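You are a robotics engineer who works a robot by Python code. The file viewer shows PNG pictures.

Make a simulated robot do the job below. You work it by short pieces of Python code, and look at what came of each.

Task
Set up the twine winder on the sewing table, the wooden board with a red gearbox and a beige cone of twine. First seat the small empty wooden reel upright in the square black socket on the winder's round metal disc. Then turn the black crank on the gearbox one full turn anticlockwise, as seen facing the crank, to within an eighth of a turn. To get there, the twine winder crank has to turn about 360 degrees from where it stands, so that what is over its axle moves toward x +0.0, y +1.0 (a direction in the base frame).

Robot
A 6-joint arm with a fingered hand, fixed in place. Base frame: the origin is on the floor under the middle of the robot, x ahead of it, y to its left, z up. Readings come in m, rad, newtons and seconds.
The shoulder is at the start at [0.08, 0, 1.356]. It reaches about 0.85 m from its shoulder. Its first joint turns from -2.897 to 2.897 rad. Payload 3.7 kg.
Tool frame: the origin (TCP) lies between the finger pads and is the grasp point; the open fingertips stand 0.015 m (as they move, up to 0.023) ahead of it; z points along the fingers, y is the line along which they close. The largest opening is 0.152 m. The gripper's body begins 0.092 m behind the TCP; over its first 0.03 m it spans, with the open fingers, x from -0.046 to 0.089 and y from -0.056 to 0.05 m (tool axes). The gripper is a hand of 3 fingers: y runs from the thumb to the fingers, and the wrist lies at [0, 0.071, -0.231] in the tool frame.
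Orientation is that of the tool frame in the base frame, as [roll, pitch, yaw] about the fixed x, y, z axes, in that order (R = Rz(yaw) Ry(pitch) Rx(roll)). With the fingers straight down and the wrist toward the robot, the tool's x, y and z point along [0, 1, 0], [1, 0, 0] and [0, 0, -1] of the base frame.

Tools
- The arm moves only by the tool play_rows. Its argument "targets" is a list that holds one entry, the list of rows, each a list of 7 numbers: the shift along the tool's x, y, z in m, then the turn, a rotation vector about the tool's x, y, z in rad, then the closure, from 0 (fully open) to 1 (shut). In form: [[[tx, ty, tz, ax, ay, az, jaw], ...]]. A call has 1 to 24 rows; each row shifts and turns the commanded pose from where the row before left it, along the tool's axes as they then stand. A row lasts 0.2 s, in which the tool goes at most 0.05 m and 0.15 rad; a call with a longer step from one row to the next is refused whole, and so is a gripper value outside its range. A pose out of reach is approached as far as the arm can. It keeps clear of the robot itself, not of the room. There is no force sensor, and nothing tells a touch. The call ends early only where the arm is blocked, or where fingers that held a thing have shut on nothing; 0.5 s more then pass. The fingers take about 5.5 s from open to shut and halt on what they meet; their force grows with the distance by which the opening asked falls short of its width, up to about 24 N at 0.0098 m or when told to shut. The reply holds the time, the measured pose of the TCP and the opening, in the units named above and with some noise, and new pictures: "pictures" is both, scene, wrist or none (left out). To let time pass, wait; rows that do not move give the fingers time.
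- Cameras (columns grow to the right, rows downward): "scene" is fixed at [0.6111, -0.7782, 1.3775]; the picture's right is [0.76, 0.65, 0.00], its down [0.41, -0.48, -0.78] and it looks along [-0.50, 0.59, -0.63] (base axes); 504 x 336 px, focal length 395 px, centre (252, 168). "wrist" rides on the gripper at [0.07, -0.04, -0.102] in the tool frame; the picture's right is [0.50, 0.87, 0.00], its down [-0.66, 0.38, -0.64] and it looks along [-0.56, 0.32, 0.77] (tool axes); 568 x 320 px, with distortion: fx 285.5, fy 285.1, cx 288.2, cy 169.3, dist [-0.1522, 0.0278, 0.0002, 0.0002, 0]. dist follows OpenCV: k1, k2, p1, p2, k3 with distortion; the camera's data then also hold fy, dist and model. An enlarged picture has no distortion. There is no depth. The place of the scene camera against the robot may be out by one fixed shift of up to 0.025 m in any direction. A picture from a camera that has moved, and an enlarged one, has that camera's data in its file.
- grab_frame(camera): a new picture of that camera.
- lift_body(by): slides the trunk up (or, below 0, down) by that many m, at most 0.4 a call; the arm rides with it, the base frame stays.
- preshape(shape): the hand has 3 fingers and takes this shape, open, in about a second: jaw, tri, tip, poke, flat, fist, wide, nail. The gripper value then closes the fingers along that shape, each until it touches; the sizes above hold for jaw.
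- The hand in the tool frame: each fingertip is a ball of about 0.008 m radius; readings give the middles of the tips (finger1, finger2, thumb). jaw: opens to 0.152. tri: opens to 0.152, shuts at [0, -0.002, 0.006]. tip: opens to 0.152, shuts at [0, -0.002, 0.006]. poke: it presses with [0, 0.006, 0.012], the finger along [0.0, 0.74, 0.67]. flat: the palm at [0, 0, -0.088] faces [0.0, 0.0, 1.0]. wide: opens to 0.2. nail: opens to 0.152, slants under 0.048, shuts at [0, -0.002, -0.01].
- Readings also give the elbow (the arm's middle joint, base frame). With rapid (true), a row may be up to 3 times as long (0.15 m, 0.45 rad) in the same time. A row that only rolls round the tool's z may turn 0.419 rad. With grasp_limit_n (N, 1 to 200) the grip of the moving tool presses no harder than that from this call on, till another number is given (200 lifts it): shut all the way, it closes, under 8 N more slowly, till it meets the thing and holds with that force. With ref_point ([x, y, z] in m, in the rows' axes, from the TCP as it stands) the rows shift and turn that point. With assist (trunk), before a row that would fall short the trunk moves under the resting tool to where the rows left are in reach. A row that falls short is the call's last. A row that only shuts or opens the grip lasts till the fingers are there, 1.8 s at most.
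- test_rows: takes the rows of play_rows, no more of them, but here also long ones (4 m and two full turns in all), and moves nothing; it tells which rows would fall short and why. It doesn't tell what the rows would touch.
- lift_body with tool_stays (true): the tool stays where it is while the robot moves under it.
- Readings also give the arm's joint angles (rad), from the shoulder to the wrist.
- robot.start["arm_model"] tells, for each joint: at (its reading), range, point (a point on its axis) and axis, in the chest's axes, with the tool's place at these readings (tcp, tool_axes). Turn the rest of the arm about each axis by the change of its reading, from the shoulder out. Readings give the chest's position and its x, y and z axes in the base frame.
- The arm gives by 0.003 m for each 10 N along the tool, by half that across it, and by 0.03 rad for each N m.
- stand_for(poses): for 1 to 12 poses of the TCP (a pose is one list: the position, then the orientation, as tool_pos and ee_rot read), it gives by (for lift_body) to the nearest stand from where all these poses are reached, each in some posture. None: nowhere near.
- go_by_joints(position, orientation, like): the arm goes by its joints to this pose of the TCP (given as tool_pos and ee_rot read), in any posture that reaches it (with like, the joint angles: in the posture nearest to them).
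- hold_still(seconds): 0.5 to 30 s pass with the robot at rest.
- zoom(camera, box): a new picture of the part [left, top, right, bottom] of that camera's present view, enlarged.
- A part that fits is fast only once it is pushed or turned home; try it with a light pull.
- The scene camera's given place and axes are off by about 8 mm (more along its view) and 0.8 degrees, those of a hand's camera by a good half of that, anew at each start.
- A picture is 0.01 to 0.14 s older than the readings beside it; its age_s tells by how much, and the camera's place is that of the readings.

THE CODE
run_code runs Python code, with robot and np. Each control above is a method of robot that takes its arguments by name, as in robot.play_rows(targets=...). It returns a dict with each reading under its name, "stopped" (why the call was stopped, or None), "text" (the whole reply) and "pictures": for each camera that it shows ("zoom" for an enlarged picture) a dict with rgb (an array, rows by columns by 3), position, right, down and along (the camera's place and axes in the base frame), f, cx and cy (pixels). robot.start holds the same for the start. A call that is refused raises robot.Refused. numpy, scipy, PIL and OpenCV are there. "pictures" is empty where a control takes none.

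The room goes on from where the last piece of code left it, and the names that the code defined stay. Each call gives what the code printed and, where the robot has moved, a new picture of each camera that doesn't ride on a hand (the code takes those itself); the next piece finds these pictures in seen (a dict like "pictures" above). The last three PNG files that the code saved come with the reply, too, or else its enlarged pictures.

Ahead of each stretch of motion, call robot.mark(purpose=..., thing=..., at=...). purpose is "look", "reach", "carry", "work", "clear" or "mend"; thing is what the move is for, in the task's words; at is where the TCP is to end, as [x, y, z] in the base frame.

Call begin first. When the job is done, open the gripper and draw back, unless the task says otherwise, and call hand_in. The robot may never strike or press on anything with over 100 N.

Request:
begin()

```text
The code runs in /workdir/runs/start0.
time_s: 0.0
tool_pos: [0.0428, -0.4932, 0.9648]
ee_rot: [3.141, 0.001, 1.57]
width: 0.1517
shape: jaw
fingertips: [[0.0732, 0.0418, 0.0059], [-0.0727, 0.0422, 0.0061], [0.0001, -0.0841, 0.0062]]
joint angles: [1.503, 0.679, 0.0, 1.323, -0.757, -1.939, -1.81]
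elbow: [0.0965, -0.2427, 1.113]
trunk travel left (down, up): [-0.716, 0.124]
chest position: [-0.0016, -0.0005, 1.3614]
chest axes: [[1.0, 0.0, 0.0], [0.0, 1.0, 0.0002], [0.0, -0.0002, 1.0]]
at 0 s; pictures: scene
```

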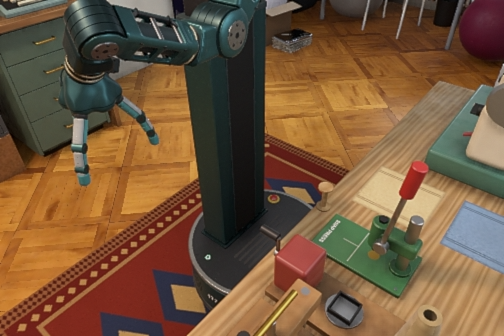

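```python
from PIL import Image
import cv2, json
s=robot.start
print({k:v for k,v in s.items() if k not in('pictures',)})
print(s['pictures'].keys())
def save(p,name,scale=1):
    im=Image.fromarray(np.asarray(p['rgb']).astype(np.uint8))
    if scale!=1: im=im.resize((int(im.width*scale),int(im.height*scale)),Image.LANCZOS)
    im.save(name)
p=s['pictures']['scene']
print({k:v for k,v in p.items() if k!='rgb'})
save(p,'scene.png',3)
z=robot.zoom(camera='scene',box=[220,170,460,336])
print(z['text'])
print({k:v for k,v in z['pictures']['zoom'].items() if k!='rgb'}, z['pictures']['zoom']['rgb'].shape)
save(z['pictures']['zoom'],'z1.png',2)
w=robot.grab_frame(camera='wrist')
print({k:v for k,v in w['pictures']['wrist'].items() if k!='rgb'})
save(w['pictures']['wrist'],'w.png',2)
```

```text
{'stopped': None, 'text': 'time_s: 0.0\ntool_pos: [0.0428, -0.4932, 0.9648]\nee_rot: [3.141, 0.001, 1.57]\nwidth: 0.1517\nshape: jaw\nfingertips: [[0.0732, 0.0418, 0.0059], [-0.0727, 0.0422, 0.0061], [0.0001, -0.0841, 0.0062]]\njoint angles: [1.503, 0.679, 0.0, 1.323, -0.757, -1.939, -1.81]\nelbow: [0.0965, -0.2427, 1.113]\ntrunk travel left (down, up): [-0.716, 0.124]\nchest position: [-0.0016, -0.0005, 1.3614]\nchest axes: [[1.0, 0.0, 0.0], [0.0, 1.0, 0.0002], [0.0, -0.0002, 1.0]]', 'time_s': 0.0, 'tool_pos': [0.0428, -0.4932, 0.9648], 'ee_rot': [3.141, 0.001, 1.57], 'width': 0.1517, 'shape': 'jaw', 'fingertips': [[0.0732, 0.0418, 0.0059], [-0.0727, 0.0422, 0.0061], [0.0001, -0.0841, 0.0062]], 'joint angles': [1.503, 0.679, 0.0, 1.323, -0.757, -1.939, -1.81], 'elbow': [0.0965, -0.2427, 1.113], 'trunk travel left (down, up)': [-0.716, 0.124], 'chest position': [-0.0016, -0.0005, 1.3614], 'chest axes': [[1.0, 0.0, 0.0], [0.0, 1.0, 0.0002], [0.0, -0.0002, 1.0]], 'arm_model': {'at': [1.50273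, 0.67963, 0.0, 1.32313, -0.75765, -1.93976, -1.81043], 'range': [[-2.86234, 2.86234], [-1.15192, 2.16421], [0.0, 0.0], [0.03491, 2.56563], [-2.86234, 2.86234], [-2.00713, 0.95993], [-3.00197, 3.00197]], 'point': [[0.08, 0.0002, 0.0933], [0.08, 0.0002, -0.0049], [0.0844, -0.064, -0.0846], [0.0965, -0.241, -0.2483], [0.1026, -0.3315, -0.2451], [0.1136, -0.4928, -0.1706], [0.0687, -0.4928, -0.2242]], 'axis': [[0.0, -0.0002, -1.0], [-0.9977, -0.068, 0.0], [0.0, 0.0, 0.0], [-0.9977, -0.068, 0.0], [0.0618, -0.906, 0.4188], [-0.7443, 0.2377, 0.6241], [-0.6425, 0.0, -0.7663]], 'slides': [False, False, False, False, False, False, False], 'tcp': [0.043, -0.4928, -0.4012], 'tool_axes': [[0.0004, 1.0, -0.0003], [1.0, -0.0004, 0.0004], [0.0004, -0.0003, -1.0]]}}
dict_keys(['scene', 'wrist'])
{'position': array([ 0.6111, -0.7782,  1.3775]), 'right': array([0.7627, 0.6468, 0.    ]), 'down': array([ 0.4065, -0.4793, -0.7779]), 'along': array([-0.5031,  0.5933, -0.6284]), 'f': 395.1, 'cx': 252.0, 'cy': 168.0, 'age_s': 0.038}
2.02 times; it has an f, cx and cy of its own
{'position': array([ 0.6111, -0.7782,  1.3775]), 'right': array([0.7627, 0.6468, 0.    ]), 'down': array([ 0.4065, -0.4793, -0.7779]), 'along': array([-0.5031,  0.5933, -0.6284]), 'f': 799.7, 'cx': 73.9, 'cy': -4.0, 'age_s': 0.038} (336, 504, 3)
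{'position': array([ 0.004 , -0.4217,  1.0683]), 'right': array([8.66e-01, 5.00e-01, 6.00e-04]), 'down': array([ 0.3818, -0.6621,  0.6449]), 'along': array([ 0.3229, -0.5583, -0.7642]), 'f': 285.5, 'cx': 288.2, 'cy': 169.3, 'fy': 285.1, 'dist': array([-0.1522,  0.0278,  0.0002,  0.0002,  0.    ]), 'model': 'radial', 'age_s': 0.025}
at 0 s; pictures: scene.png, z1.png, w.png
```

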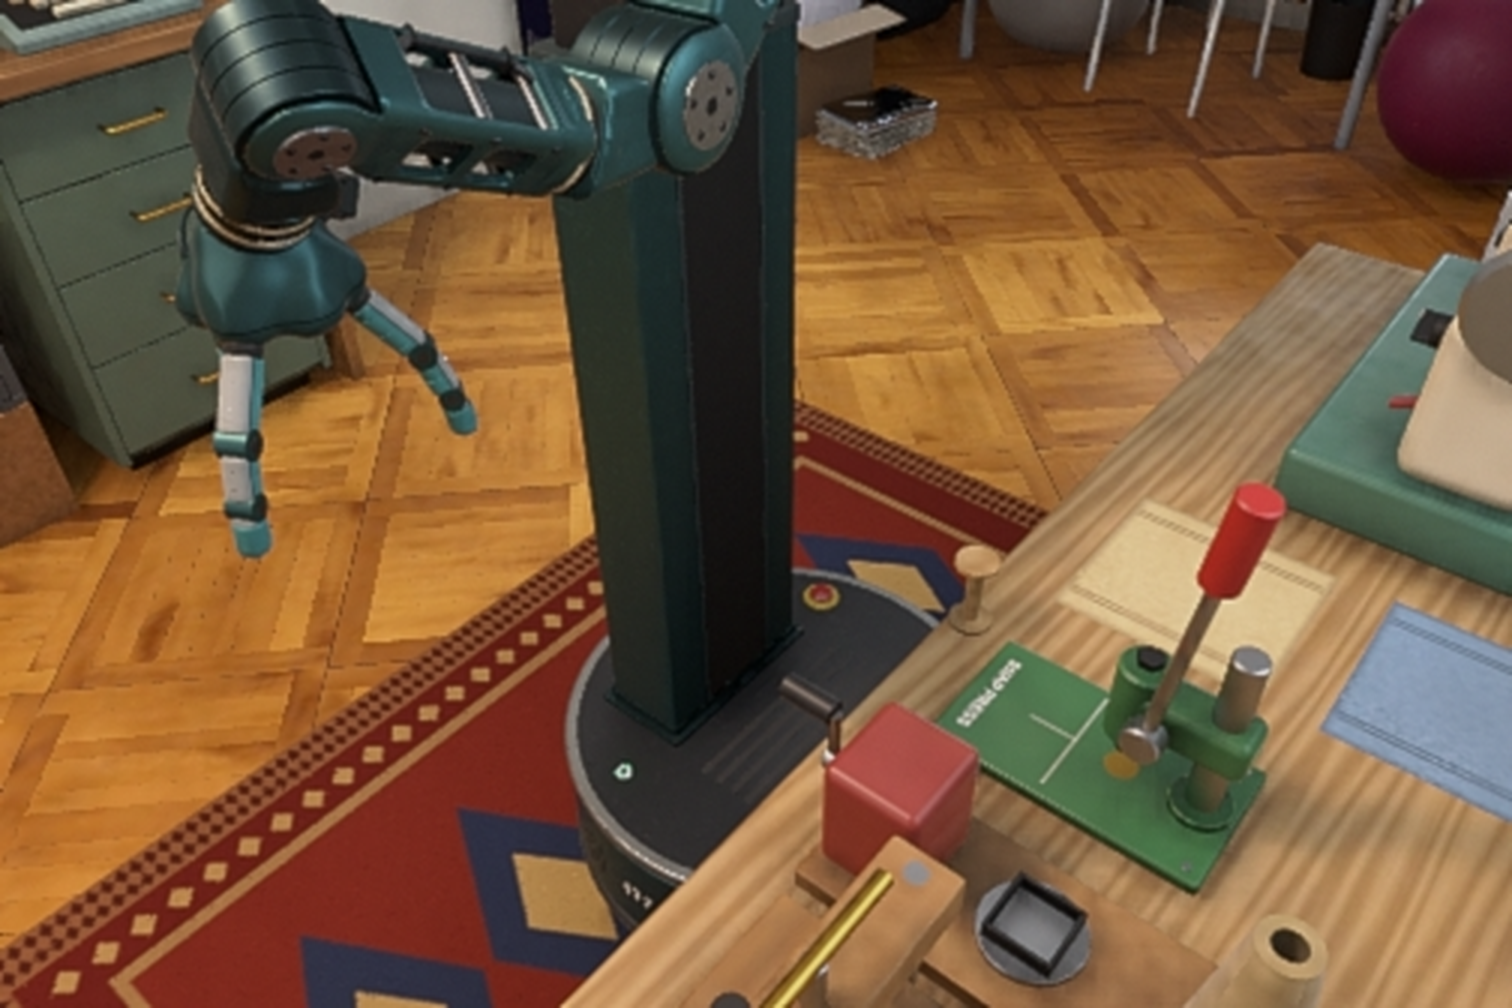

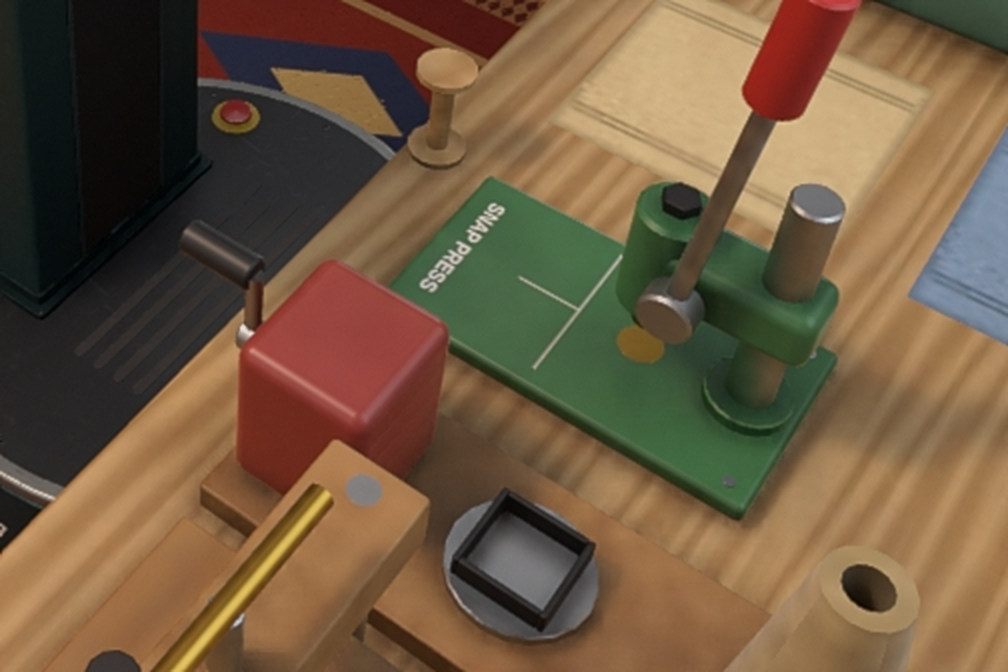

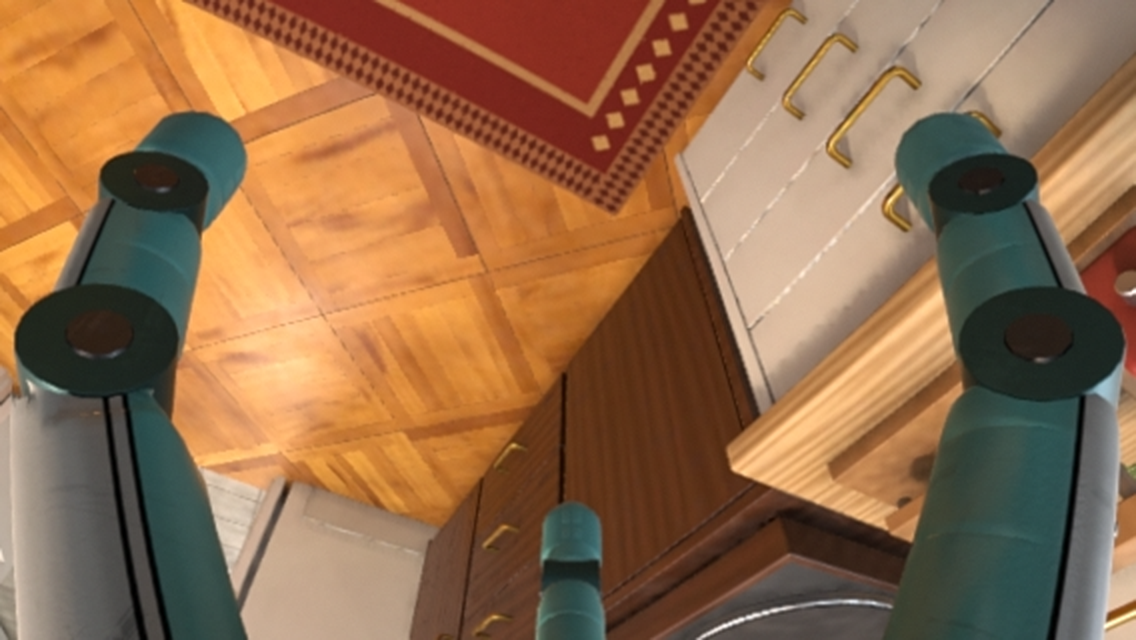

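```python
Z={}
for n,b in dict(reel=[284,170,368,226],crank=[246,215,330,271],sock=[302,280,386,336]).items():
    z=robot.zoom(camera='scene',box=b)['pictures']['zoom']; Z[n]=z
    print(n,{k:v for k,v in z.items() if k in('f','cx','cy')})
    save(z,f'z_{n}.png',2)
```

```text
reel {'f': 2370.5, 'cx': -192.0, 'cy': -12.0}
crank {'f': 2370.5, 'cx': 36.0, 'cy': -282.0}
sock {'f': 2370.5, 'cx': -300.0, 'cy': -672.0}
at 0 s; pictures: z_reel.png, z_crank.png, z_sock.png
```

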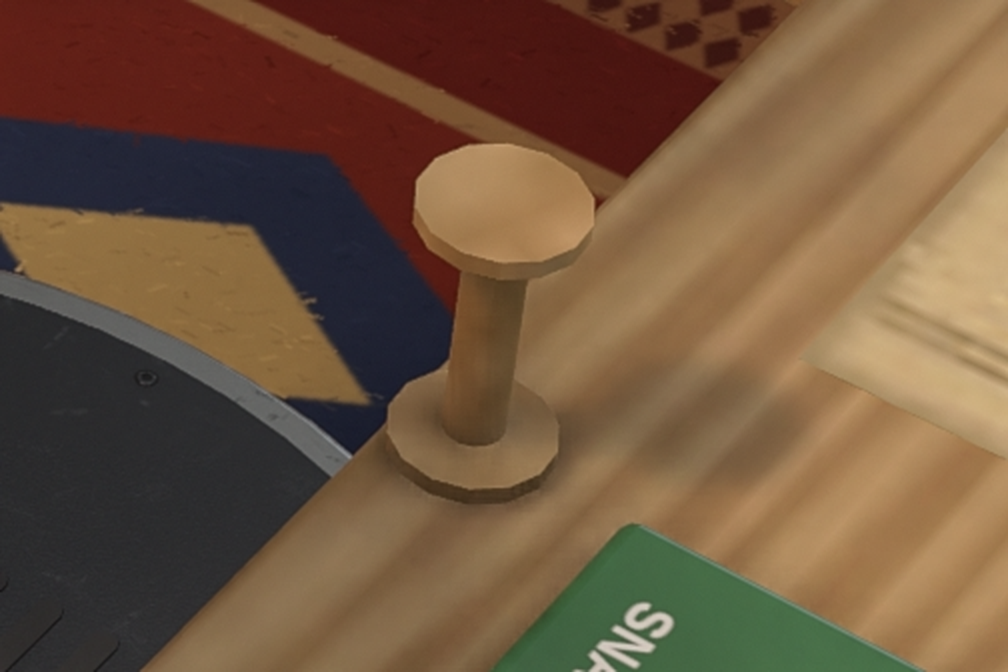

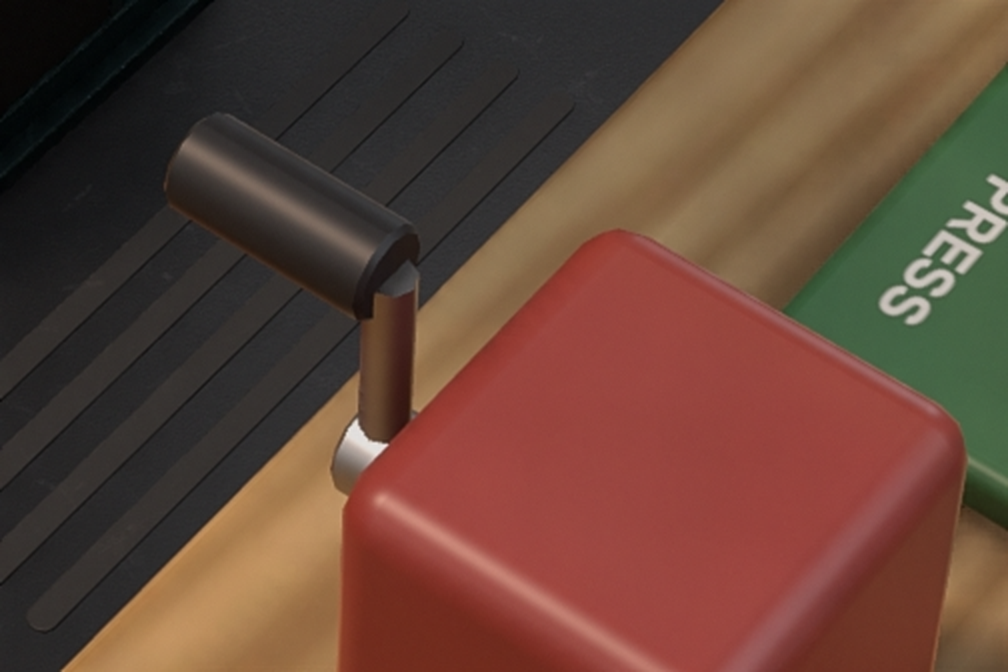

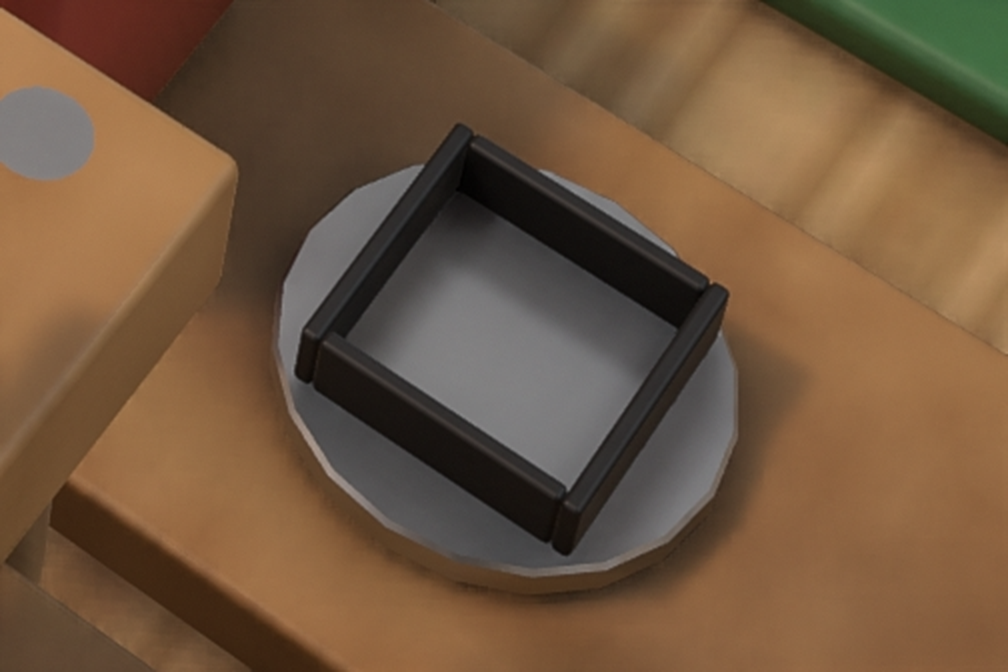

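```python
z=robot.zoom(camera='wrist',box=[340,0,568,320])['pictures']['zoom']; Z['w0']=z
print({k:v for k,v in z.items() if k!='rgb'}, z['rgb'].shape)
save(z,'zw0.png',2)
z=robot.zoom(camera='wrist',box=[350,170,500,280])['pictures']['zoom']; Z['w1']=z
print({k:v for k,v in z.items() if k!='rgb'}, z['rgb'].shape)
save(z,'zw1.png',2)
z=robot.zoom(camera='scene',box=[170,224,338,336])['pictures']['zoom']; Z['s2']=z
print({k:v for k,v in z.items() if k!='rgb'}, z['rgb'].shape)
save(z,'zs2.png',2)
```

```text
{'position': array([ 0.004 , -0.4217,  1.0683]), 'right': array([8.66e-01, 5.00e-01, 6.00e-04]), 'down': array([ 0.3818, -0.6621,  0.6449]), 'along': array([ 0.3229, -0.5583, -0.7642]), 'f': 230.1, 'cx': 262.0, 'cy': 169.5, 'age_s': 0.025} (319, 568, 3)
{'position': array([ 0.004 , -0.4217,  1.0683]), 'right': array([8.66e-01, 5.00e-01, 6.00e-04]), 'down': array([ 0.3818, -0.6621,  0.6449]), 'along': array([ 0.3229, -0.5583, -0.7642]), 'f': 733.5, 'cx': -102.7, 'cy': -2.0, 'age_s': 0.025} (319, 568, 3)
{'position': array([ 0.6111, -0.7782,  1.3775]), 'right': array([0.7627, 0.6468, 0.    ]), 'down': array([ 0.4065, -0.4793, -0.7779]), 'along': array([-0.5031,  0.5933, -0.6284]), 'f': 1185.2, 'cx': 246.0, 'cy': -168.0, 'age_s': 0.038} (336, 504, 3)
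at 0 s; pictures: zw0.png, zw1.png, zs2.png
```

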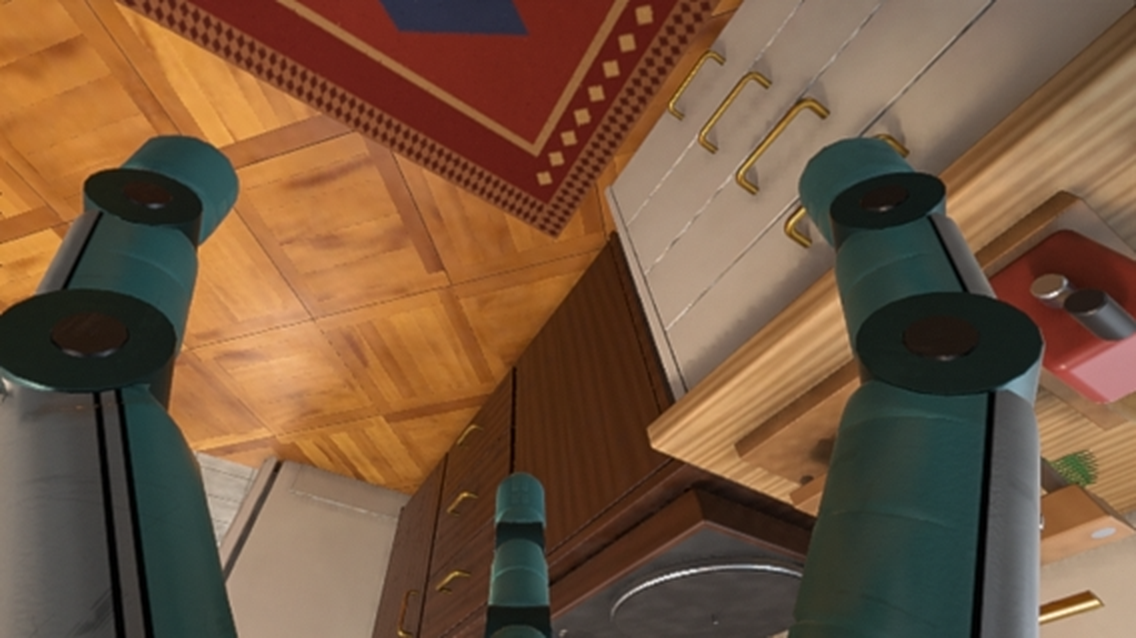

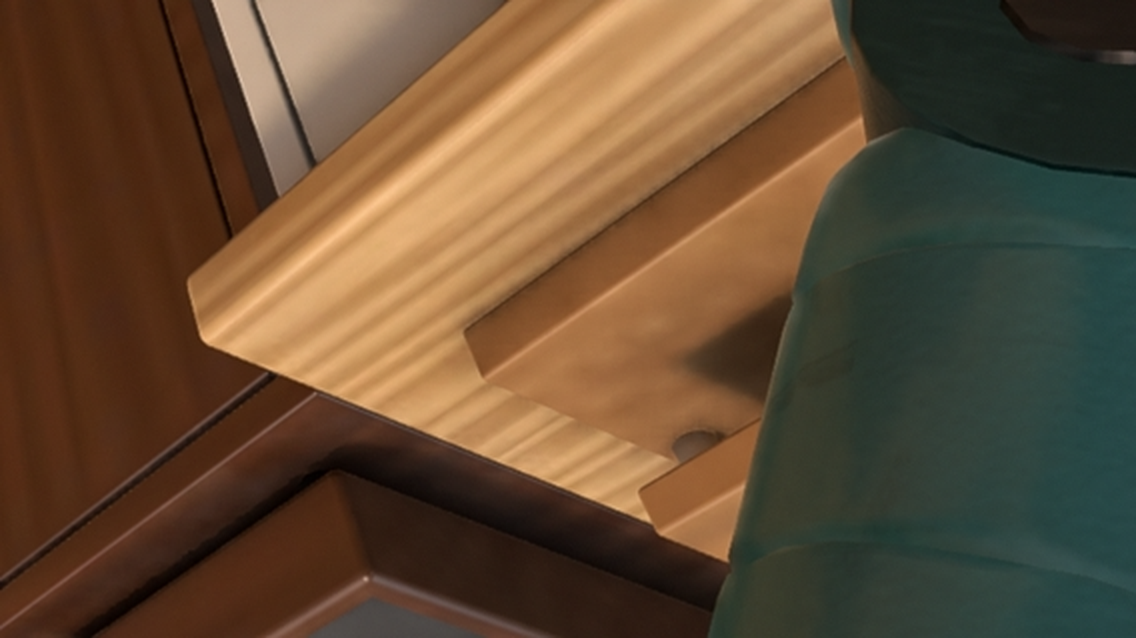

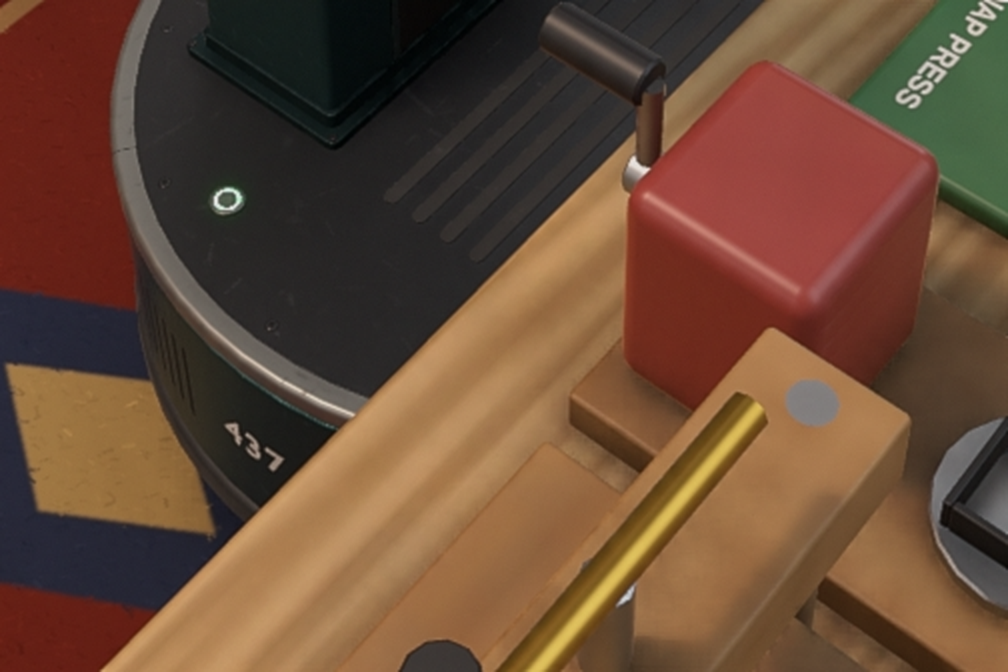

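```python
z=robot.zoom(camera='wrist',box=[508,100,568,200])['pictures']['zoom']; Z['w2']=z
print({k:v for k,v in z.items() if k!='rgb'}, z['rgb'].shape)
save(z,'zw2.png',2)
def ray(p,u,v,sc=1):
    u=u/sc; v=v/sc
    if 'dist' in p:
        K=np.array([[p['f'],0,p['cx']],[0,p['fy'],p['cy']],[0,0,1]])
        x,y=cv2.undistortPointsIter(np.array([[[u,v]]],float),K,np.array(p['dist']),None,None,(3,100,1e-9))[0,0]
    else:
        x=(u-p['cx'])/p['f']; y=(v-p['cy'])/p['f']
    d=np.array(p['along'])+x*np.array(p['right'])+y*np.array(p['down'])
    return np.array(p['position']),d/np.linalg.norm(d)
def onz(p,u,v,z,sc=1):
    o,d=ray(p,u,v,sc); return o+d*(z-o[2])/d[2]
def tri(rays):
    A=np.zeros((3,3));b=np.zeros(3)
    for o,d in rays:
        M=np.eye(3)-np.outer(d,d);A+=M;b+=M@o
    P=np.linalg.solve(A,b)
    return P,[round(float(np.linalg.norm(np.cross(P-o,d))),4) for o,d in rays]
def proj(p,P,sc=1):
    q=np.asarray(P)-np.array(p['position'])
    x=q@np.array(p['right']);y=q@np.array(p['down']);z=q@np.array(p['along'])
    x=x/z;y=y/z
    if 'dist' in p:
        k1,k2,p1,p2,k3=p['dist'];r2=x*x+y*y;c=1+k1*r2+k2*r2*r2+k3*r2**3
        x,y=x*c+2*p1*x*y+p2*(r2+2*x*x),y*c+p1*(r2+2*y*y)+2*p2*x*y
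        return np.stack([(p['f']*x+p['cx'])*sc,(p['fy']*y+p['cy'])*sc],-1)
    return np.stack([(p['f']*x+p['cx'])*sc,(p['f']*y+p['cy'])*sc],-1)
np.set_printoptions(precision=4,suppress=True)
print('hub',tri([ray(Z['crank'],350,455,2),ray(Z['w0'],1048,287,2)]))
print('handle end',tri([ray(Z['crank'],195,160,2),ray(Z['w0'],1084,301,2)]))
```

```text
{'position': array([ 0.004 , -0.4217,  1.0683]), 'right': array([8.66e-01, 5.00e-01, 6.00e-04]), 'down': array([ 0.3818, -0.6621,  0.6449]), 'along': array([ 0.3229, -0.5583, -0.7642]), 'f': 764.2, 'cx': -448.2, 'cy': 222.0, 'age_s': 0.025} (319, 568, 3)
hub (array([ 0.3562, -0.405 ,  0.8303]), [0.0086, 0.0086])
handle end (array([ 0.3241, -0.4034,  0.869 ]), [0.008, 0.008])
at 0 s; pictures: zw2.png
```

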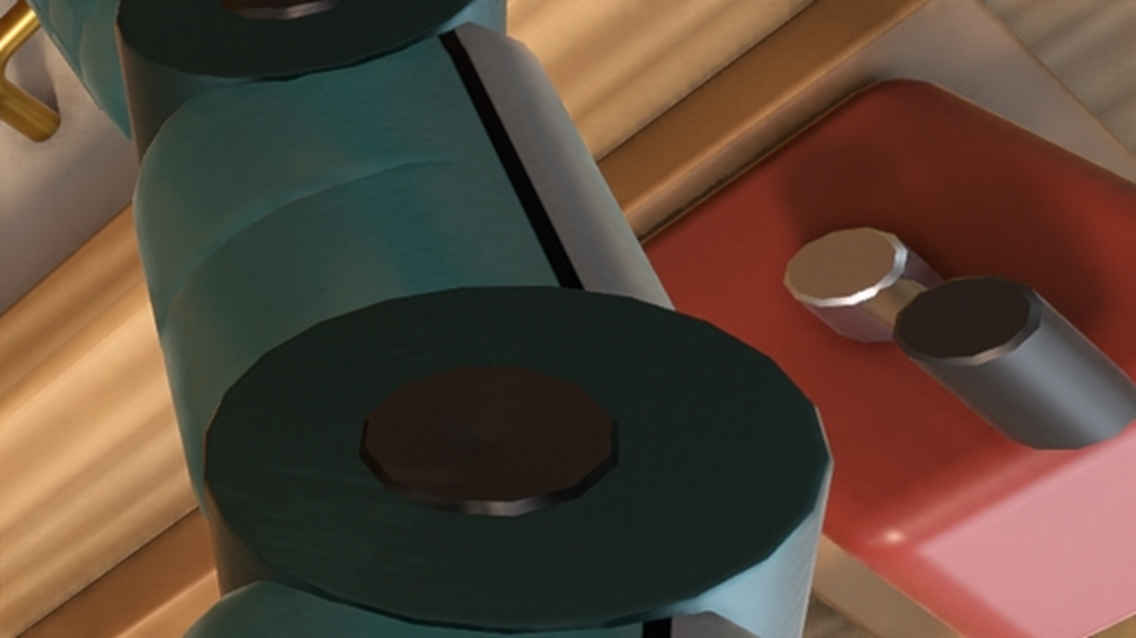

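```python
from scipy.spatial.transform import Rotation as Rot
def RT(r): return Rot.from_euler('xyz',r['ee_rot']).as_matrix(), np.array(r['tool_pos'])
R0,p0=RT(s)
tips=[p0+R0@np.array(t) for t in s['fingertips']]
S=s['pictures']['scene']
print(tips,[proj(S,t) for t in tips])
for n,b in dict(f1=[110,110,194,166],f2=[42,145,126,201]).items():
    z=robot.zoom(camera='scene',box=b)['pictures']['zoom']; Z[n]=z
    print(n,[proj(z,t,2) for t in tips])
    save(z,f'z_{n}.png',2)
z=robot.zoom(camera='scene',box=[10,0,310,200])['pictures']['zoom'];save(z,'z_hand.png',2)
```

```text
[array([ 0.0847, -0.42  ,  0.9589]), array([ 0.0849, -0.5659,  0.9588]), array([-0.0413, -0.493 ,  0.9586])] [array([161.3629, 135.9849]), array([ 92.4455, 174.0982]), array([ 89.3524, 128.5378])]
f1 [array([616.4005, 311.8353]), array([-210.573,  769.175]), array([-247.6885,  222.4735])]
f2 [array([1432.4005, -108.1647]), array([605.427, 349.175]), array([ 568.3115, -197.5265])]
at 0 s; pictures: z_f1.png, z_f2.png, z_hand.png
```

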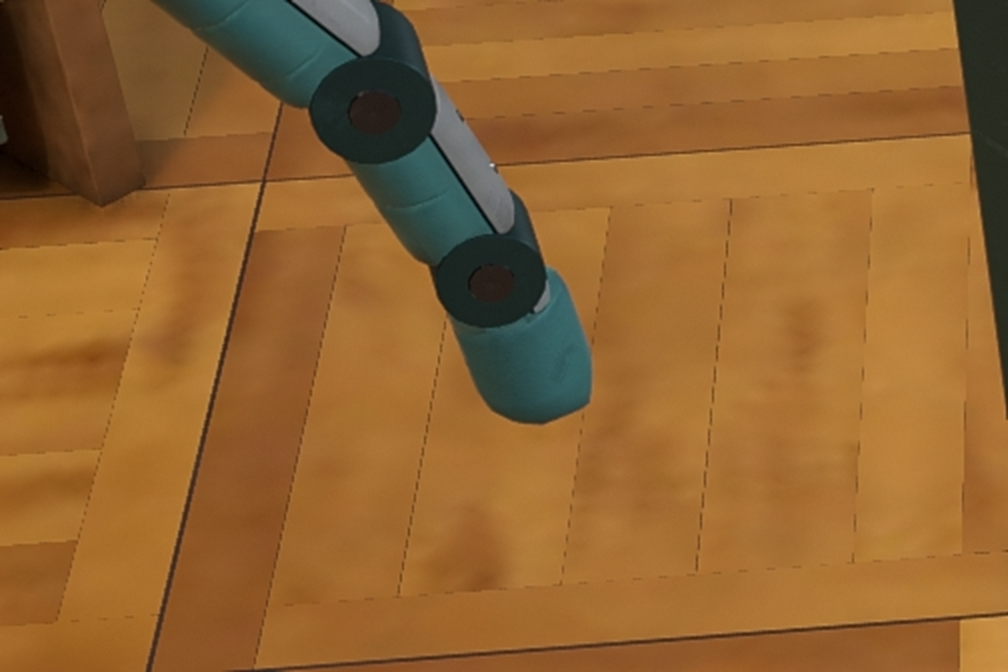

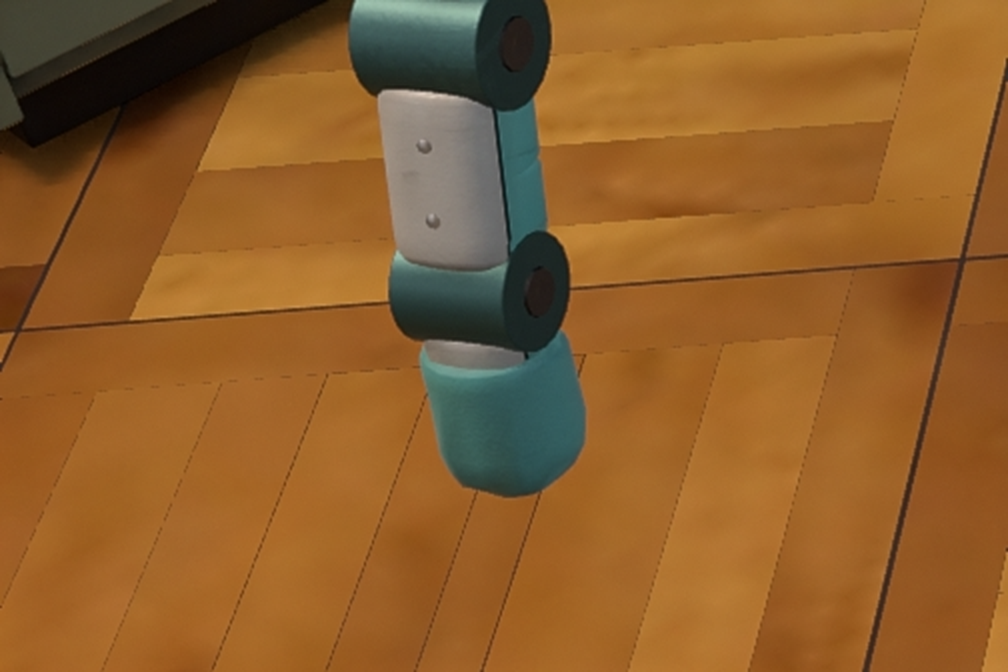

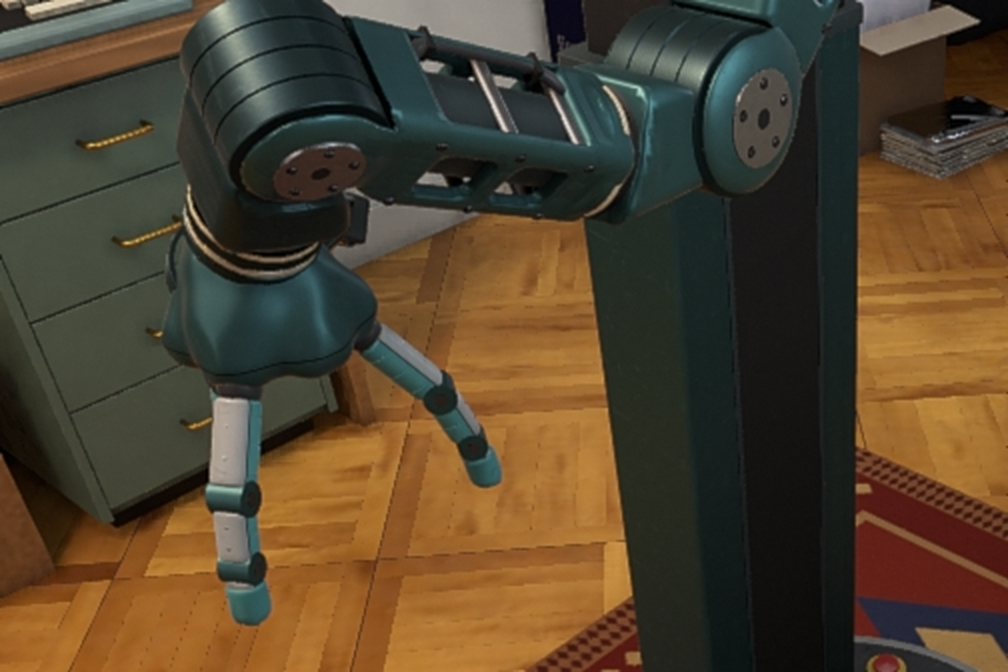

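```python
from scipy.optimize import least_squares
def adj(p,x):
    q=dict(p); Rr=Rot.from_rotvec(x[3:6]).as_matrix()
    q['position']=np.array(p['position'])+x[:3]
    for k in('right','down','along'): q[k]=Rr@np.array(p[k])
    return q
def res(x):
    r=[]
    r+=list((proj(adj(Z['f1'],x),tips[0],2)-[535,372])/8)
    r+=list((proj(adj(Z['f2'],x),tips[1],2)-[510,435])/8)
    hub=x[6:9];he=x[9:12]
    r+=list((proj(adj(Z['crank'],x),hub,2)-[355,455])/8)
    r+=list((proj(adj(Z['crank'],x),he,2)-[197,160])/6)
    r+=list((proj(Z['w2'],hub,2)-[843,263])/20)
    r+=list((proj(Z['w2'],he,2)-[965,315])/20)
    r+=list(x[:3]/0.015)+list(x[3:6]/0.009)
    return np.array(r)
x0=np.r_[np.zeros(6),.356,-.405,.83,.324,-.403,.869]
f=least_squares(res,x0);print(f.x,f.fun); xs=f.x[:6]
# board corner
print('board corner bottom(-y)', )
for zt in (0.74,0.75,0.76,0.77,0.78):
    print(zt,'edge',onz(adj(Z['s2'],xs),100,670,zt,2),onz(adj(Z['reel'],xs),795,5,zt,2),'wr',onz(Z['w1'],205,342,zt,2),onz(Z['w1'],620,5,zt,2))
    print('   reel',onz(adj(Z['reel'],xs),472,443,zt,2),'sock',onz(adj(Z['sock'],xs),515,310,zt+0.03,2))
```

```text
[-0.0001  0.0145  0.006  -0.0006 -0.0016 -0.0027  0.357  -0.3976  0.8331
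  0.3255 -0.3965  0.8727] [ 0.0621  0.8051 -0.1884 -0.6026  0.1354 -0.1219  0.0409 -0.0392 -0.369
  0.103  -0.1278  0.0336 -0.0052  0.9685  0.398  -0.0623 -0.1735 -0.2959]
board corner bottom(-y)
0.74 edge [ 0.3062 -0.5735  0.74  ] [ 0.2985 -0.0008  0.74  ] wr [ 0.3555 -0.73    0.74  ] [ 0.355  -0.5431  0.74  ]
   reel [ 0.3171 -0.159   0.74  ] sock [ 0.4891 -0.3697  0.77  ]
0.75 edge [ 0.311  -0.5764  0.75  ] [ 0.3034 -0.0127  0.75  ] wr [ 0.3448 -0.7206  0.75  ] [ 0.3443 -0.5394  0.75  ]
   reel [ 0.3216 -0.1684  0.75  ] sock [ 0.4911 -0.3762  0.78  ]
0.76 edge [ 0.3157 -0.5794  0.76  ] [ 0.3082 -0.0245  0.76  ] wr [ 0.3341 -0.7112  0.76  ] [ 0.3336 -0.5357  0.76  ]
   reel [ 0.3262 -0.1778  0.76  ] sock [ 0.4931 -0.3826  0.79  ]
0.77 edge [ 0.3204 -0.5823  0.77  ] [ 0.3131 -0.0364  0.77  ] wr [ 0.3234 -0.7018  0.77  ] [ 0.3229 -0.532   0.77  ]
   reel [ 0.3308 -0.1872  0.77  ] sock [ 0.4951 -0.389   0.8   ]
0.78 edge [ 0.3252 -0.5853  0.78  ] [ 0.3179 -0.0483  0.78  ] wr [ 0.3127 -0.6924  0.78  ] [ 0.3123 -0.5283  0.78  ]
   reel [ 0.3353 -0.1966  0.78  ] sock [ 0.497  -0.3954  0.81  ]
at 0 s; pictures: none, as the robot has not moved
```

```python
zt=0.772
A={k:adj(v,xs) for k,v in Z.items() if k in('reel','crank','sock','s2')}
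A['S']=adj(S,xs)
def vert(p,u,v,xy,sc):
    o,d=ray(p,u,v,sc); t=((np.array(xy[:2])-o[:2])@d[:2])/(d[:2]@d[:2]); return o+t*d
b=onz(A['reel'],473,425,zt+0.004,2);print('reel bottom flange top centre',b, 'L/R',np.linalg.norm(onz(A['reel'],387,425,zt+.004,2)-onz(A['reel'],560,430,zt+.004,2)))
t=vert(A['reel'],504,203,b,2);print('top',t, np.linalg.norm(onz(A['reel'],414,200,t[2],2)-onz(A['reel'],595,208,t[2],2)))
print('shaft', np.linalg.norm(vert(A['reel'],450,350,b,2)-vert(A['reel'],518,356,b,2)))
for zs in (0.80,0.805):
    c=[onz(A['sock'],u,v,zs,2) for u,v in[(461,124),(729,289),(573,512),(303,329)]]
    print(zs,np.array(c),np.mean(c,0))
    c=[onz(A['sock'],u,v,zs,2) for u,v in[(470,148),(700,293),(563,488),(332,334)]]
    print('inner',np.array(c),np.mean(c,0))
print('wall bottom',vert(A['sock'],565,553,onz(A['sock'],573,512,0.802,2),2))
bb=onz(A['s2'],571,423,zt,2);print('board corner',bb,vert(A['s2'],571,397,bb,2))
g=onz(A['s2'],626,358,0.787,2);print('gearbox corner',g,vert(A['s2'],633,195,g,2))
zg=vert(A['s2'],633,195,g,2)[2]
print([onz(A['s2'],u,v,zg,2) for u,v in[(633,195),(767,58),(940,160),(806,302)]])
# snap press
print('snap base',[onz(A['S'],u,v,zt+.008,3) for u,v in[(1010,643),(935,720),(1197,884),(1266,770)]])
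c=onz(A['S'],1200,800,zt+.012,3);print('snap col',c,vert(A['S'],1250,662,c,3))
c=onz(A['S'],1120,765,zt+.008,3);print('snap anvil',c,vert(A['S'],1150,657,c,3))
o,d=ray(A['S'],1260,497,3)
for y in(-0.29,-0.28,-0.26):print('red top',o+d*(y-o[1])/d[1])
o,d=ray(A['S'],1290,942,3);print('cone top',o+d*(-0.39-o[1])/d[1])
for zz in(0.88,0.9,0.92,0.94): print('press beam',zz,[onz(A['s2'],u,v,zz,2) for u,v in[(770,328),(910,415),(813,402),(752,405)]])
print(tri([ray(A['s2'],813,402,2),ray(Z['w0'],1104,531,2)]),tri([ray(A['s2'],752,405,2),ray(Z['w0'],1098,598,2)]))
```

```text
reel bottom flange top centre [ 0.3311 -0.1887  0.776 ] L/R 0.03136668821439001
top [ 0.3305 -0.1891  0.83  ] 0.03146202457762412
shaft 0.012098639518636533
0.8 [[ 0.4745 -0.3682  0.8   ]
 [ 0.5159 -0.3672  0.8   ]
 [ 0.5158 -0.4102  0.8   ]
 [ 0.4744 -0.4102  0.8   ]] [ 0.4951 -0.3889  0.8   ]
inner [[ 0.4774 -0.3707  0.8   ]
 [ 0.5131 -0.3704  0.8   ]
 [ 0.5131 -0.408   0.8   ]
 [ 0.4778 -0.4083  0.8   ]] [ 0.4954 -0.3893  0.8   ]
0.805 [[ 0.4756 -0.3715  0.805 ]
 [ 0.5167 -0.3706  0.805 ]
 [ 0.5166 -0.4132  0.805 ]
 [ 0.4756 -0.4132  0.805 ]] [ 0.4961 -0.3921  0.805 ]
inner [[ 0.4786 -0.3741  0.805 ]
 [ 0.514  -0.3737  0.805 ]
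 [ 0.514  -0.411   0.805 ]
 [ 0.479  -0.4113  0.805 ]] [ 0.4964 -0.3925  0.805 ]
wall bottom [ 0.5166 -0.4112  0.7921]
board corner [ 0.3709 -0.4422  0.772 ] [ 0.3707 -0.4423  0.7851]
gearbox corner [ 0.3755 -0.4226  0.787 ] [ 0.3749 -0.4231  0.8622]
[array([ 0.3749, -0.4231,  0.8622]), array([ 0.3744, -0.3588,  0.8622]), array([ 0.4326, -0.3585,  0.8622]), array([ 0.4308, -0.4216,  0.8622])]
snap base [array([ 0.3689, -0.1974,  0.78  ]), array([ 0.3676, -0.2909,  0.78  ]), array([ 0.5521, -0.2964,  0.78  ]), array([ 0.5506, -0.19  ,  0.78  ])]
snap col [ 0.529  -0.2425  0.784 ] [ 0.5277 -0.2427  0.9056]
snap anvil [ 0.4781 -0.2461  0.78  ] [ 0.4766 -0.2465  0.8781]
red top [ 0.5143 -0.29    1.0439]
red top [ 0.5123 -0.28    1.0368]
red top [ 0.5082 -0.26    1.0224]
cone top [ 0.6079 -0.39    0.8993]
press beam 0.88 [array([ 0.4345, -0.4456,  0.88  ]), array([ 0.4748, -0.4442,  0.88  ]), array([ 0.4547, -0.4563,  0.88  ]), array([ 0.4439, -0.4666,  0.88  ])]
press beam 0.9 [array([ 0.4415, -0.4582,  0.9   ]), array([ 0.4802, -0.4568,  0.9   ]), array([ 0.4609, -0.4685,  0.9   ]), array([ 0.4505, -0.4784,  0.9   ])]
press beam 0.92 [array([ 0.4485, -0.4708,  0.92  ]), array([ 0.4856, -0.4695,  0.92  ]), array([ 0.4671, -0.4807,  0.92  ]), array([ 0.4571, -0.4902,  0.92  ])]
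press beam 0.94 [array([ 0.4555, -0.4835,  0.94  ]), array([ 0.491 , -0.4822,  0.94  ]), array([ 0.4734, -0.493 ,  0.94  ]), array([ 0.4638, -0.502 ,  0.94  ])]
(array([ 0.4679, -0.4821,  0.9225]), [0.0001, 0.0001]) (array([ 0.4682, -0.5099,  0.9534]), [0.0, 0.0])
at 0 s; pictures: none, as the robot has not moved
```

```python
am=s['arm_model']
AT=np.array(am['at']);PT=np.array(am['point']);AX=np.array(am['axis']);RG=np.array(am['range'])
TA=np.array(am['tool_axes']).T
def fk(q,chest=np.array(s['chest position']),allp=False):
    R=np.eye(3);t=np.zeros(3);pts=[]
    for i in range(7):
        pts.append(R@PT[i]+t+chest)
        if np.linalg.norm(AX[i])<.5: continue
        Ri=Rot.from_rotvec(AX[i]/np.linalg.norm(AX[i])*(q[i]-AT[i])).as_matrix()
        t=t+R@(PT[i]-Ri@PT[i]);R=R@Ri
    out=(R@TA,R@np.array(am['tcp'])+t+chest)
    return out+(np.array(pts),) if allp else out
idx=[0,1,3,4,5,6]
def ik(Rd,pd,q0,chest=np.array(s['chest position'])):
    def full(x):
        q=np.zeros(7);q[idx]=x;return q
    def r(x):
        R,p=fk(full(x),chest);return np.r_[p-pd,0.3*Rot.from_matrix(R.T@Rd).as_rotvec()]
    x0=np.clip(np.array(q0)[idx],RG[idx,0]+1e-4,RG[idx,1]-1e-4)
    f=least_squares(r,x0,bounds=(RG[idx,0],RG[idx,1]))
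    return full(f.x),np.linalg.norm(f.fun)
def Rdown(yaw): return Rot.from_euler('xyz',[np.pi,0,yaw]).as_matrix()
q0=np.array(s['joint angles'])
print(fk(q0))
for name,P in dict(reel=[.331,-.189,.828],reelup=[.331,-.189,.95],sockup=[.495,-.39,.95],sock=[.495,-.39,.848]).items():
    for yd in (0,30,60,90,120,150,180,210,240,270,300,330):
        q,e=ik(Rdown(np.radians(yd)),np.array(P),q0)
        print(name,yd,q,round(e,4))
```

```text
(array([[ 0.0003,  1.    ,  0.0008],
       [ 1.    , -0.0003, -0.0003],
       [-0.0003,  0.0008, -1.    ]]), array([ 0.0413, -0.4932,  0.9598]))
reel 0 [ 0.7358  0.1477  0.      1.539   0.5668 -2.0071  1.0445] 0.0592
reel 30 [ 0.7068  0.6684  0.      0.5441  0.2391 -2.0071  0.3647] 0.0951
reel 60 [ 0.6206  0.7584  0.      0.3827 -0.0679 -2.0071 -0.0997] 0.0939
reel 90 [ 0.5932  0.211   0.      1.3629 -0.4213 -2.0071 -0.7434] 0.0851
reel 120 [ 0.4952  0.1243  0.      1.6403 -0.6562 -2.0071 -1.2612] 0.033
reel 150 [ 0.4166  0.056   0.      1.8035 -0.7294 -1.8588 -1.6802] 0.0
reel 180 [ 0.4368 -0.0481  0.      1.9222 -0.6219 -1.5401 -2.0961] 0.0
reel 210 [ 0.5304 -0.1265  0.      2.002  -0.3396 -1.2628 -2.6242] 0.0
reel 240 [ 0.477  -0.1709  0.      2.0208 -0.1481 -1.144  -3.002 ] 0.0451
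reel 270 [ 0.8038 -0.0968  0.      1.9725  0.4916 -1.374   2.3658] 0.0
reel 300 [ 0.864  -0.0026  0.      1.8717  0.6896 -1.6843  1.9011] 0.0
reel 330 [ 0.8554  0.1026  0.      1.7455  0.7299 -1.9945  1.5005] 0.0
reelup 0 [ 0.6516  0.0397  0.      1.9623  0.6612 -2.0071  1.321 ] 0.141
reelup 30 [ 0.582  -0.0447  0.      1.9061  0.3529 -2.0071  0.683 ] 0.1935
reelup 60 [ 0.6685 -0.0734  0.      1.8837 -0.1097 -2.0071 -0.2132] 0.2074
reelup 90 [ 0.6855 -0.0065  0.      1.9287 -0.5127 -2.0071 -1.0007] 0.1732
reelup 120 [ 0.5756  0.0699  0.      1.9996 -0.7444 -2.0071 -1.5468] 0.1111
reelup 150 [ 0.4595  0.1108  0.      2.1162 -0.8124 -2.0071 -1.9853] 0.0417
reelup 180 [ 0.4368  0.0998  0.      2.256  -0.6705 -1.9275 -2.3884] 0.0
reelup 210 [ 0.5305  0.0294  0.      2.3456 -0.3276 -1.7358 -2.7868] 0.0
reelup 240 [ 0.469  -0.0317  0.      2.3731 -0.1255 -1.6287 -3.002 ] 0.0585
reelup 270 [ 0.8038  0.0562  0.      2.3121  0.4967 -1.8098  2.5976] 0.0
reelup 300 [ 0.8582  0.1259  0.      2.1974  0.7748 -2.0071  2.2196] 0.0068
reelup 330 [ 0.7764  0.0957  0.      2.058   0.8026 -2.0071  1.7933] 0.0727
sockup 0 [ 0.835   1.1904  0.      0.2356  0.4734 -1.8806  0.7743] 0.0298
sockup 30 [ 0.7842  1.2055  0.      0.2189  0.1883 -2.0071  0.2903] 0.043
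sockup 60 [ 0.7273  1.2116  0.      0.2055 -0.1461 -2.0071 -0.2247] 0.0439
sockup 90 [ 0.675   1.1918  0.      0.2357 -0.4423 -1.9041 -0.7168] 0.0322
sockup 120 [ 0.6385  1.1796  0.      0.2358 -0.6356 -1.6849 -1.1474] 0.0104
sockup 150 [ 0.6284  0.931   0.      0.7721 -0.6939 -1.6053 -1.736 ] 0.0
sockup 180 [ 0.6534  0.7766  0.      1.0909 -0.5423 -1.4206 -2.266 ] 0.0
sockup 210 [ 0.7111  0.7001  0.      1.243  -0.223  -1.2802 -2.8152] 0.0
sockup 240 [ 0.6484  0.695   0.      1.2134 -0.124  -1.2051 -3.002 ] 0.0932
sockup 270 [ 0.8449  0.7627  0.      1.1185  0.51   -1.3978  2.3335] 0.0
sockup 300 [ 0.8745  0.9051  0.      0.8264  0.6859 -1.5844  1.8057] 0.0
sockup 330 [ 0.8687  1.1778  0.      0.2355  0.6522 -1.6521  1.1989] 0.0071
sock 0 [ 0.833   1.037   0.      0.2355  0.4521 -1.6896  0.6916] 0.0578
sock 30 [ 0.7835  1.0479  0.      0.2356  0.1758 -1.8164  0.2579] 0.0701
sock 60 [ 0.7277  1.0486  0.      0.2357 -0.1366 -1.8245 -0.2005] 0.0709
sock 90 [ 0.6768  1.0389  0.      0.2358 -0.4206 -1.7117 -0.6392] 0.0599
sock 120 [ 0.6412  1.0219  0.      0.2358 -0.6295 -1.5026 -1.037 ] 0.0395
sock 150 [ 0.6301  1.0023  0.      0.2358 -0.7411 -1.2263 -1.4193] 0.0138
sock 180 [ 0.6534  0.7976  0.      0.6592 -0.6187 -1.0756 -2.0296] 0.0
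sock 210 [ 0.7111  0.6782  0.      0.8962 -0.2691 -0.9223 -2.715 ] 0.0
sock 240 [ 0.667   1.0419  0.      0.0349 -0.2365 -0.4074 -3.002 ] 0.0671
sock 270 [ 0.8449  0.7734  0.      0.7082  0.5856 -1.0551  2.1134] 0.0
sock 300 [ 0.8731  0.9999  0.      0.2355  0.7471 -1.1874  1.4696] 0.0104
sock 330 [ 0.8659  1.0193  0.      0.2355  0.6498 -1.4705  1.0851] 0.0364
at 0 s; pictures: none, as the robot has not moved
```

```python
from scipy.spatial.transform import Slerp
def rows_from(Rc,pc,poses):
    rows=[]
    for R,p,j in poses:
        rows.append([*map(float,Rc.T@(p-pc)),*map(float,Rot.from_matrix(Rc.T@R).as_rotvec()),float(j)])
        Rc,pc=R,p
    return rows
def seg(Ra,pa,ja,Rb,pb,jb,n,ease=False):
    sl=Slerp([0,1],Rot.from_matrix([Ra,Rb]));out=[]
    for i in range(1,n+1):
        t=i/n
        if ease: t=t*t*(3-2*t)
        out.append((sl(t).as_matrix(),np.array(pa)+(np.array(pb)-np.array(pa))*t,ja+(jb-ja)*t))
    return out
def jw(w): return 1-w/0.152
pm=np.array([0.22,-0.33,0.93]);Rm=Rdown(np.radians(160))
path=seg(R0,p0,0,Rm,pm,0.35,11)+seg(Rm,pm,.35,Rdown(np.radians(190)),[.331,-.189,.885],.6,6)
q=q0
for R,p,j in path:
    q,e=ik(R,p-[0,0,.005],q);print(p,q,round(e,4))
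print(robot.test_rows(targets=[rows_from(R0,p0,path)])['text'])
_,_,pts=fk(q0,allp=True)
zh=robot.zoom(camera='scene',box=[30,0,210,120])['pictures']['zoom'];zha=adj(zh,xs)
im=cv2.resize(np.ascontiguousarray(zh['rgb']),None,fx=2,fy=2)
W=p0+R0@np.array([0,.071,-.231])
for k in np.arange(-.06,.061,.02):
    u=proj(zha,W+AX[5]*k,2);cv2.circle(im,tuple(int(a) for a in u),4,(255,255,0),-1)
Image.fromarray(im).save('a.png')
z=robot.zoom(camera='scene',box=[300,150,504,300])['pictures']['zoom'];Z['snap']=z;save(z,'b.png',2)
```

```text
[ 0.0589 -0.4784  0.9616] [ 1.4635  0.6114  0.      1.4408 -0.7566 -1.9311 -1.8961] 0.0
[ 0.075  -0.4635  0.9585] [ 1.4255  0.5492  0.      1.5447 -0.7493 -1.9177 -1.9765] 0.0
[ 0.0911 -0.4487  0.9553] [ 1.3861  0.4913  0.      1.6374 -0.7367 -1.9017 -2.0495] 0.0
[ 0.1072 -0.4339  0.9521] [ 1.345   0.4369  0.      1.7203 -0.7198 -1.8838 -2.116 ] 0.0
[ 0.1233 -0.419   0.949 ] [ 1.3023  0.3857  0.      1.7946 -0.6995 -1.8646 -2.1768] 0.0
[ 0.1395 -0.4042  0.9458] [ 1.2577  0.3375  0.      1.861  -0.6765 -1.8441 -2.2325] 0.0
[ 0.1556 -0.3893  0.9427] [ 1.2114  0.2921  0.      1.92   -0.6515 -1.8227 -2.2838] 0.0
[ 0.1717 -0.3745  0.9395] [ 1.1633  0.2496  0.      1.9718 -0.6249 -1.8002 -2.3312] 0.0
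[ 0.1878 -0.3597  0.9363] [ 1.1134  0.2101  0.      2.0169 -0.5972 -1.7769 -2.3753] 0.0
[ 0.2039 -0.3448  0.9332] [ 1.0618  0.1736  0.      2.0554 -0.5688 -1.7526 -2.4166] 0.0
[ 0.22 -0.33  0.93] [ 1.0087  0.1404  0.      2.0875 -0.54   -1.7276 -2.4557] 0.0
[ 0.2385 -0.3065  0.9225] [ 0.9273  0.0927  0.      2.1181 -0.5358 -1.7105 -2.4508] 0.0
[ 0.257 -0.283  0.915] [ 0.8401  0.0512  0.      2.1379 -0.5342 -1.6918 -2.4398] 0.0
[ 0.2755 -0.2595  0.9075] [ 0.7483  0.0168  0.      2.1472 -0.535  -1.6722 -2.4237] 0.0
[ 0.294 -0.236  0.9  ] [ 0.653  -0.0096  0.      2.1462 -0.5376 -1.652  -2.4038] 0.0
[ 0.3125 -0.2125  0.8925] [ 0.5562 -0.0276  0.      2.1353 -0.5411 -1.6313 -2.3819] 0.0
[ 0.331 -0.189  0.885] [ 0.4598 -0.037   0.      2.1149 -0.5445 -1.6099 -2.3597] 0.0
every row is in reach
fingertips at the last pose, as now bent (base frame): [[0.252, -0.16, 0.878], [0.395, -0.134, 0.877], [0.345, -0.271, 0.877]]
at 0 s; pictures: scene, a.png, b.png
```

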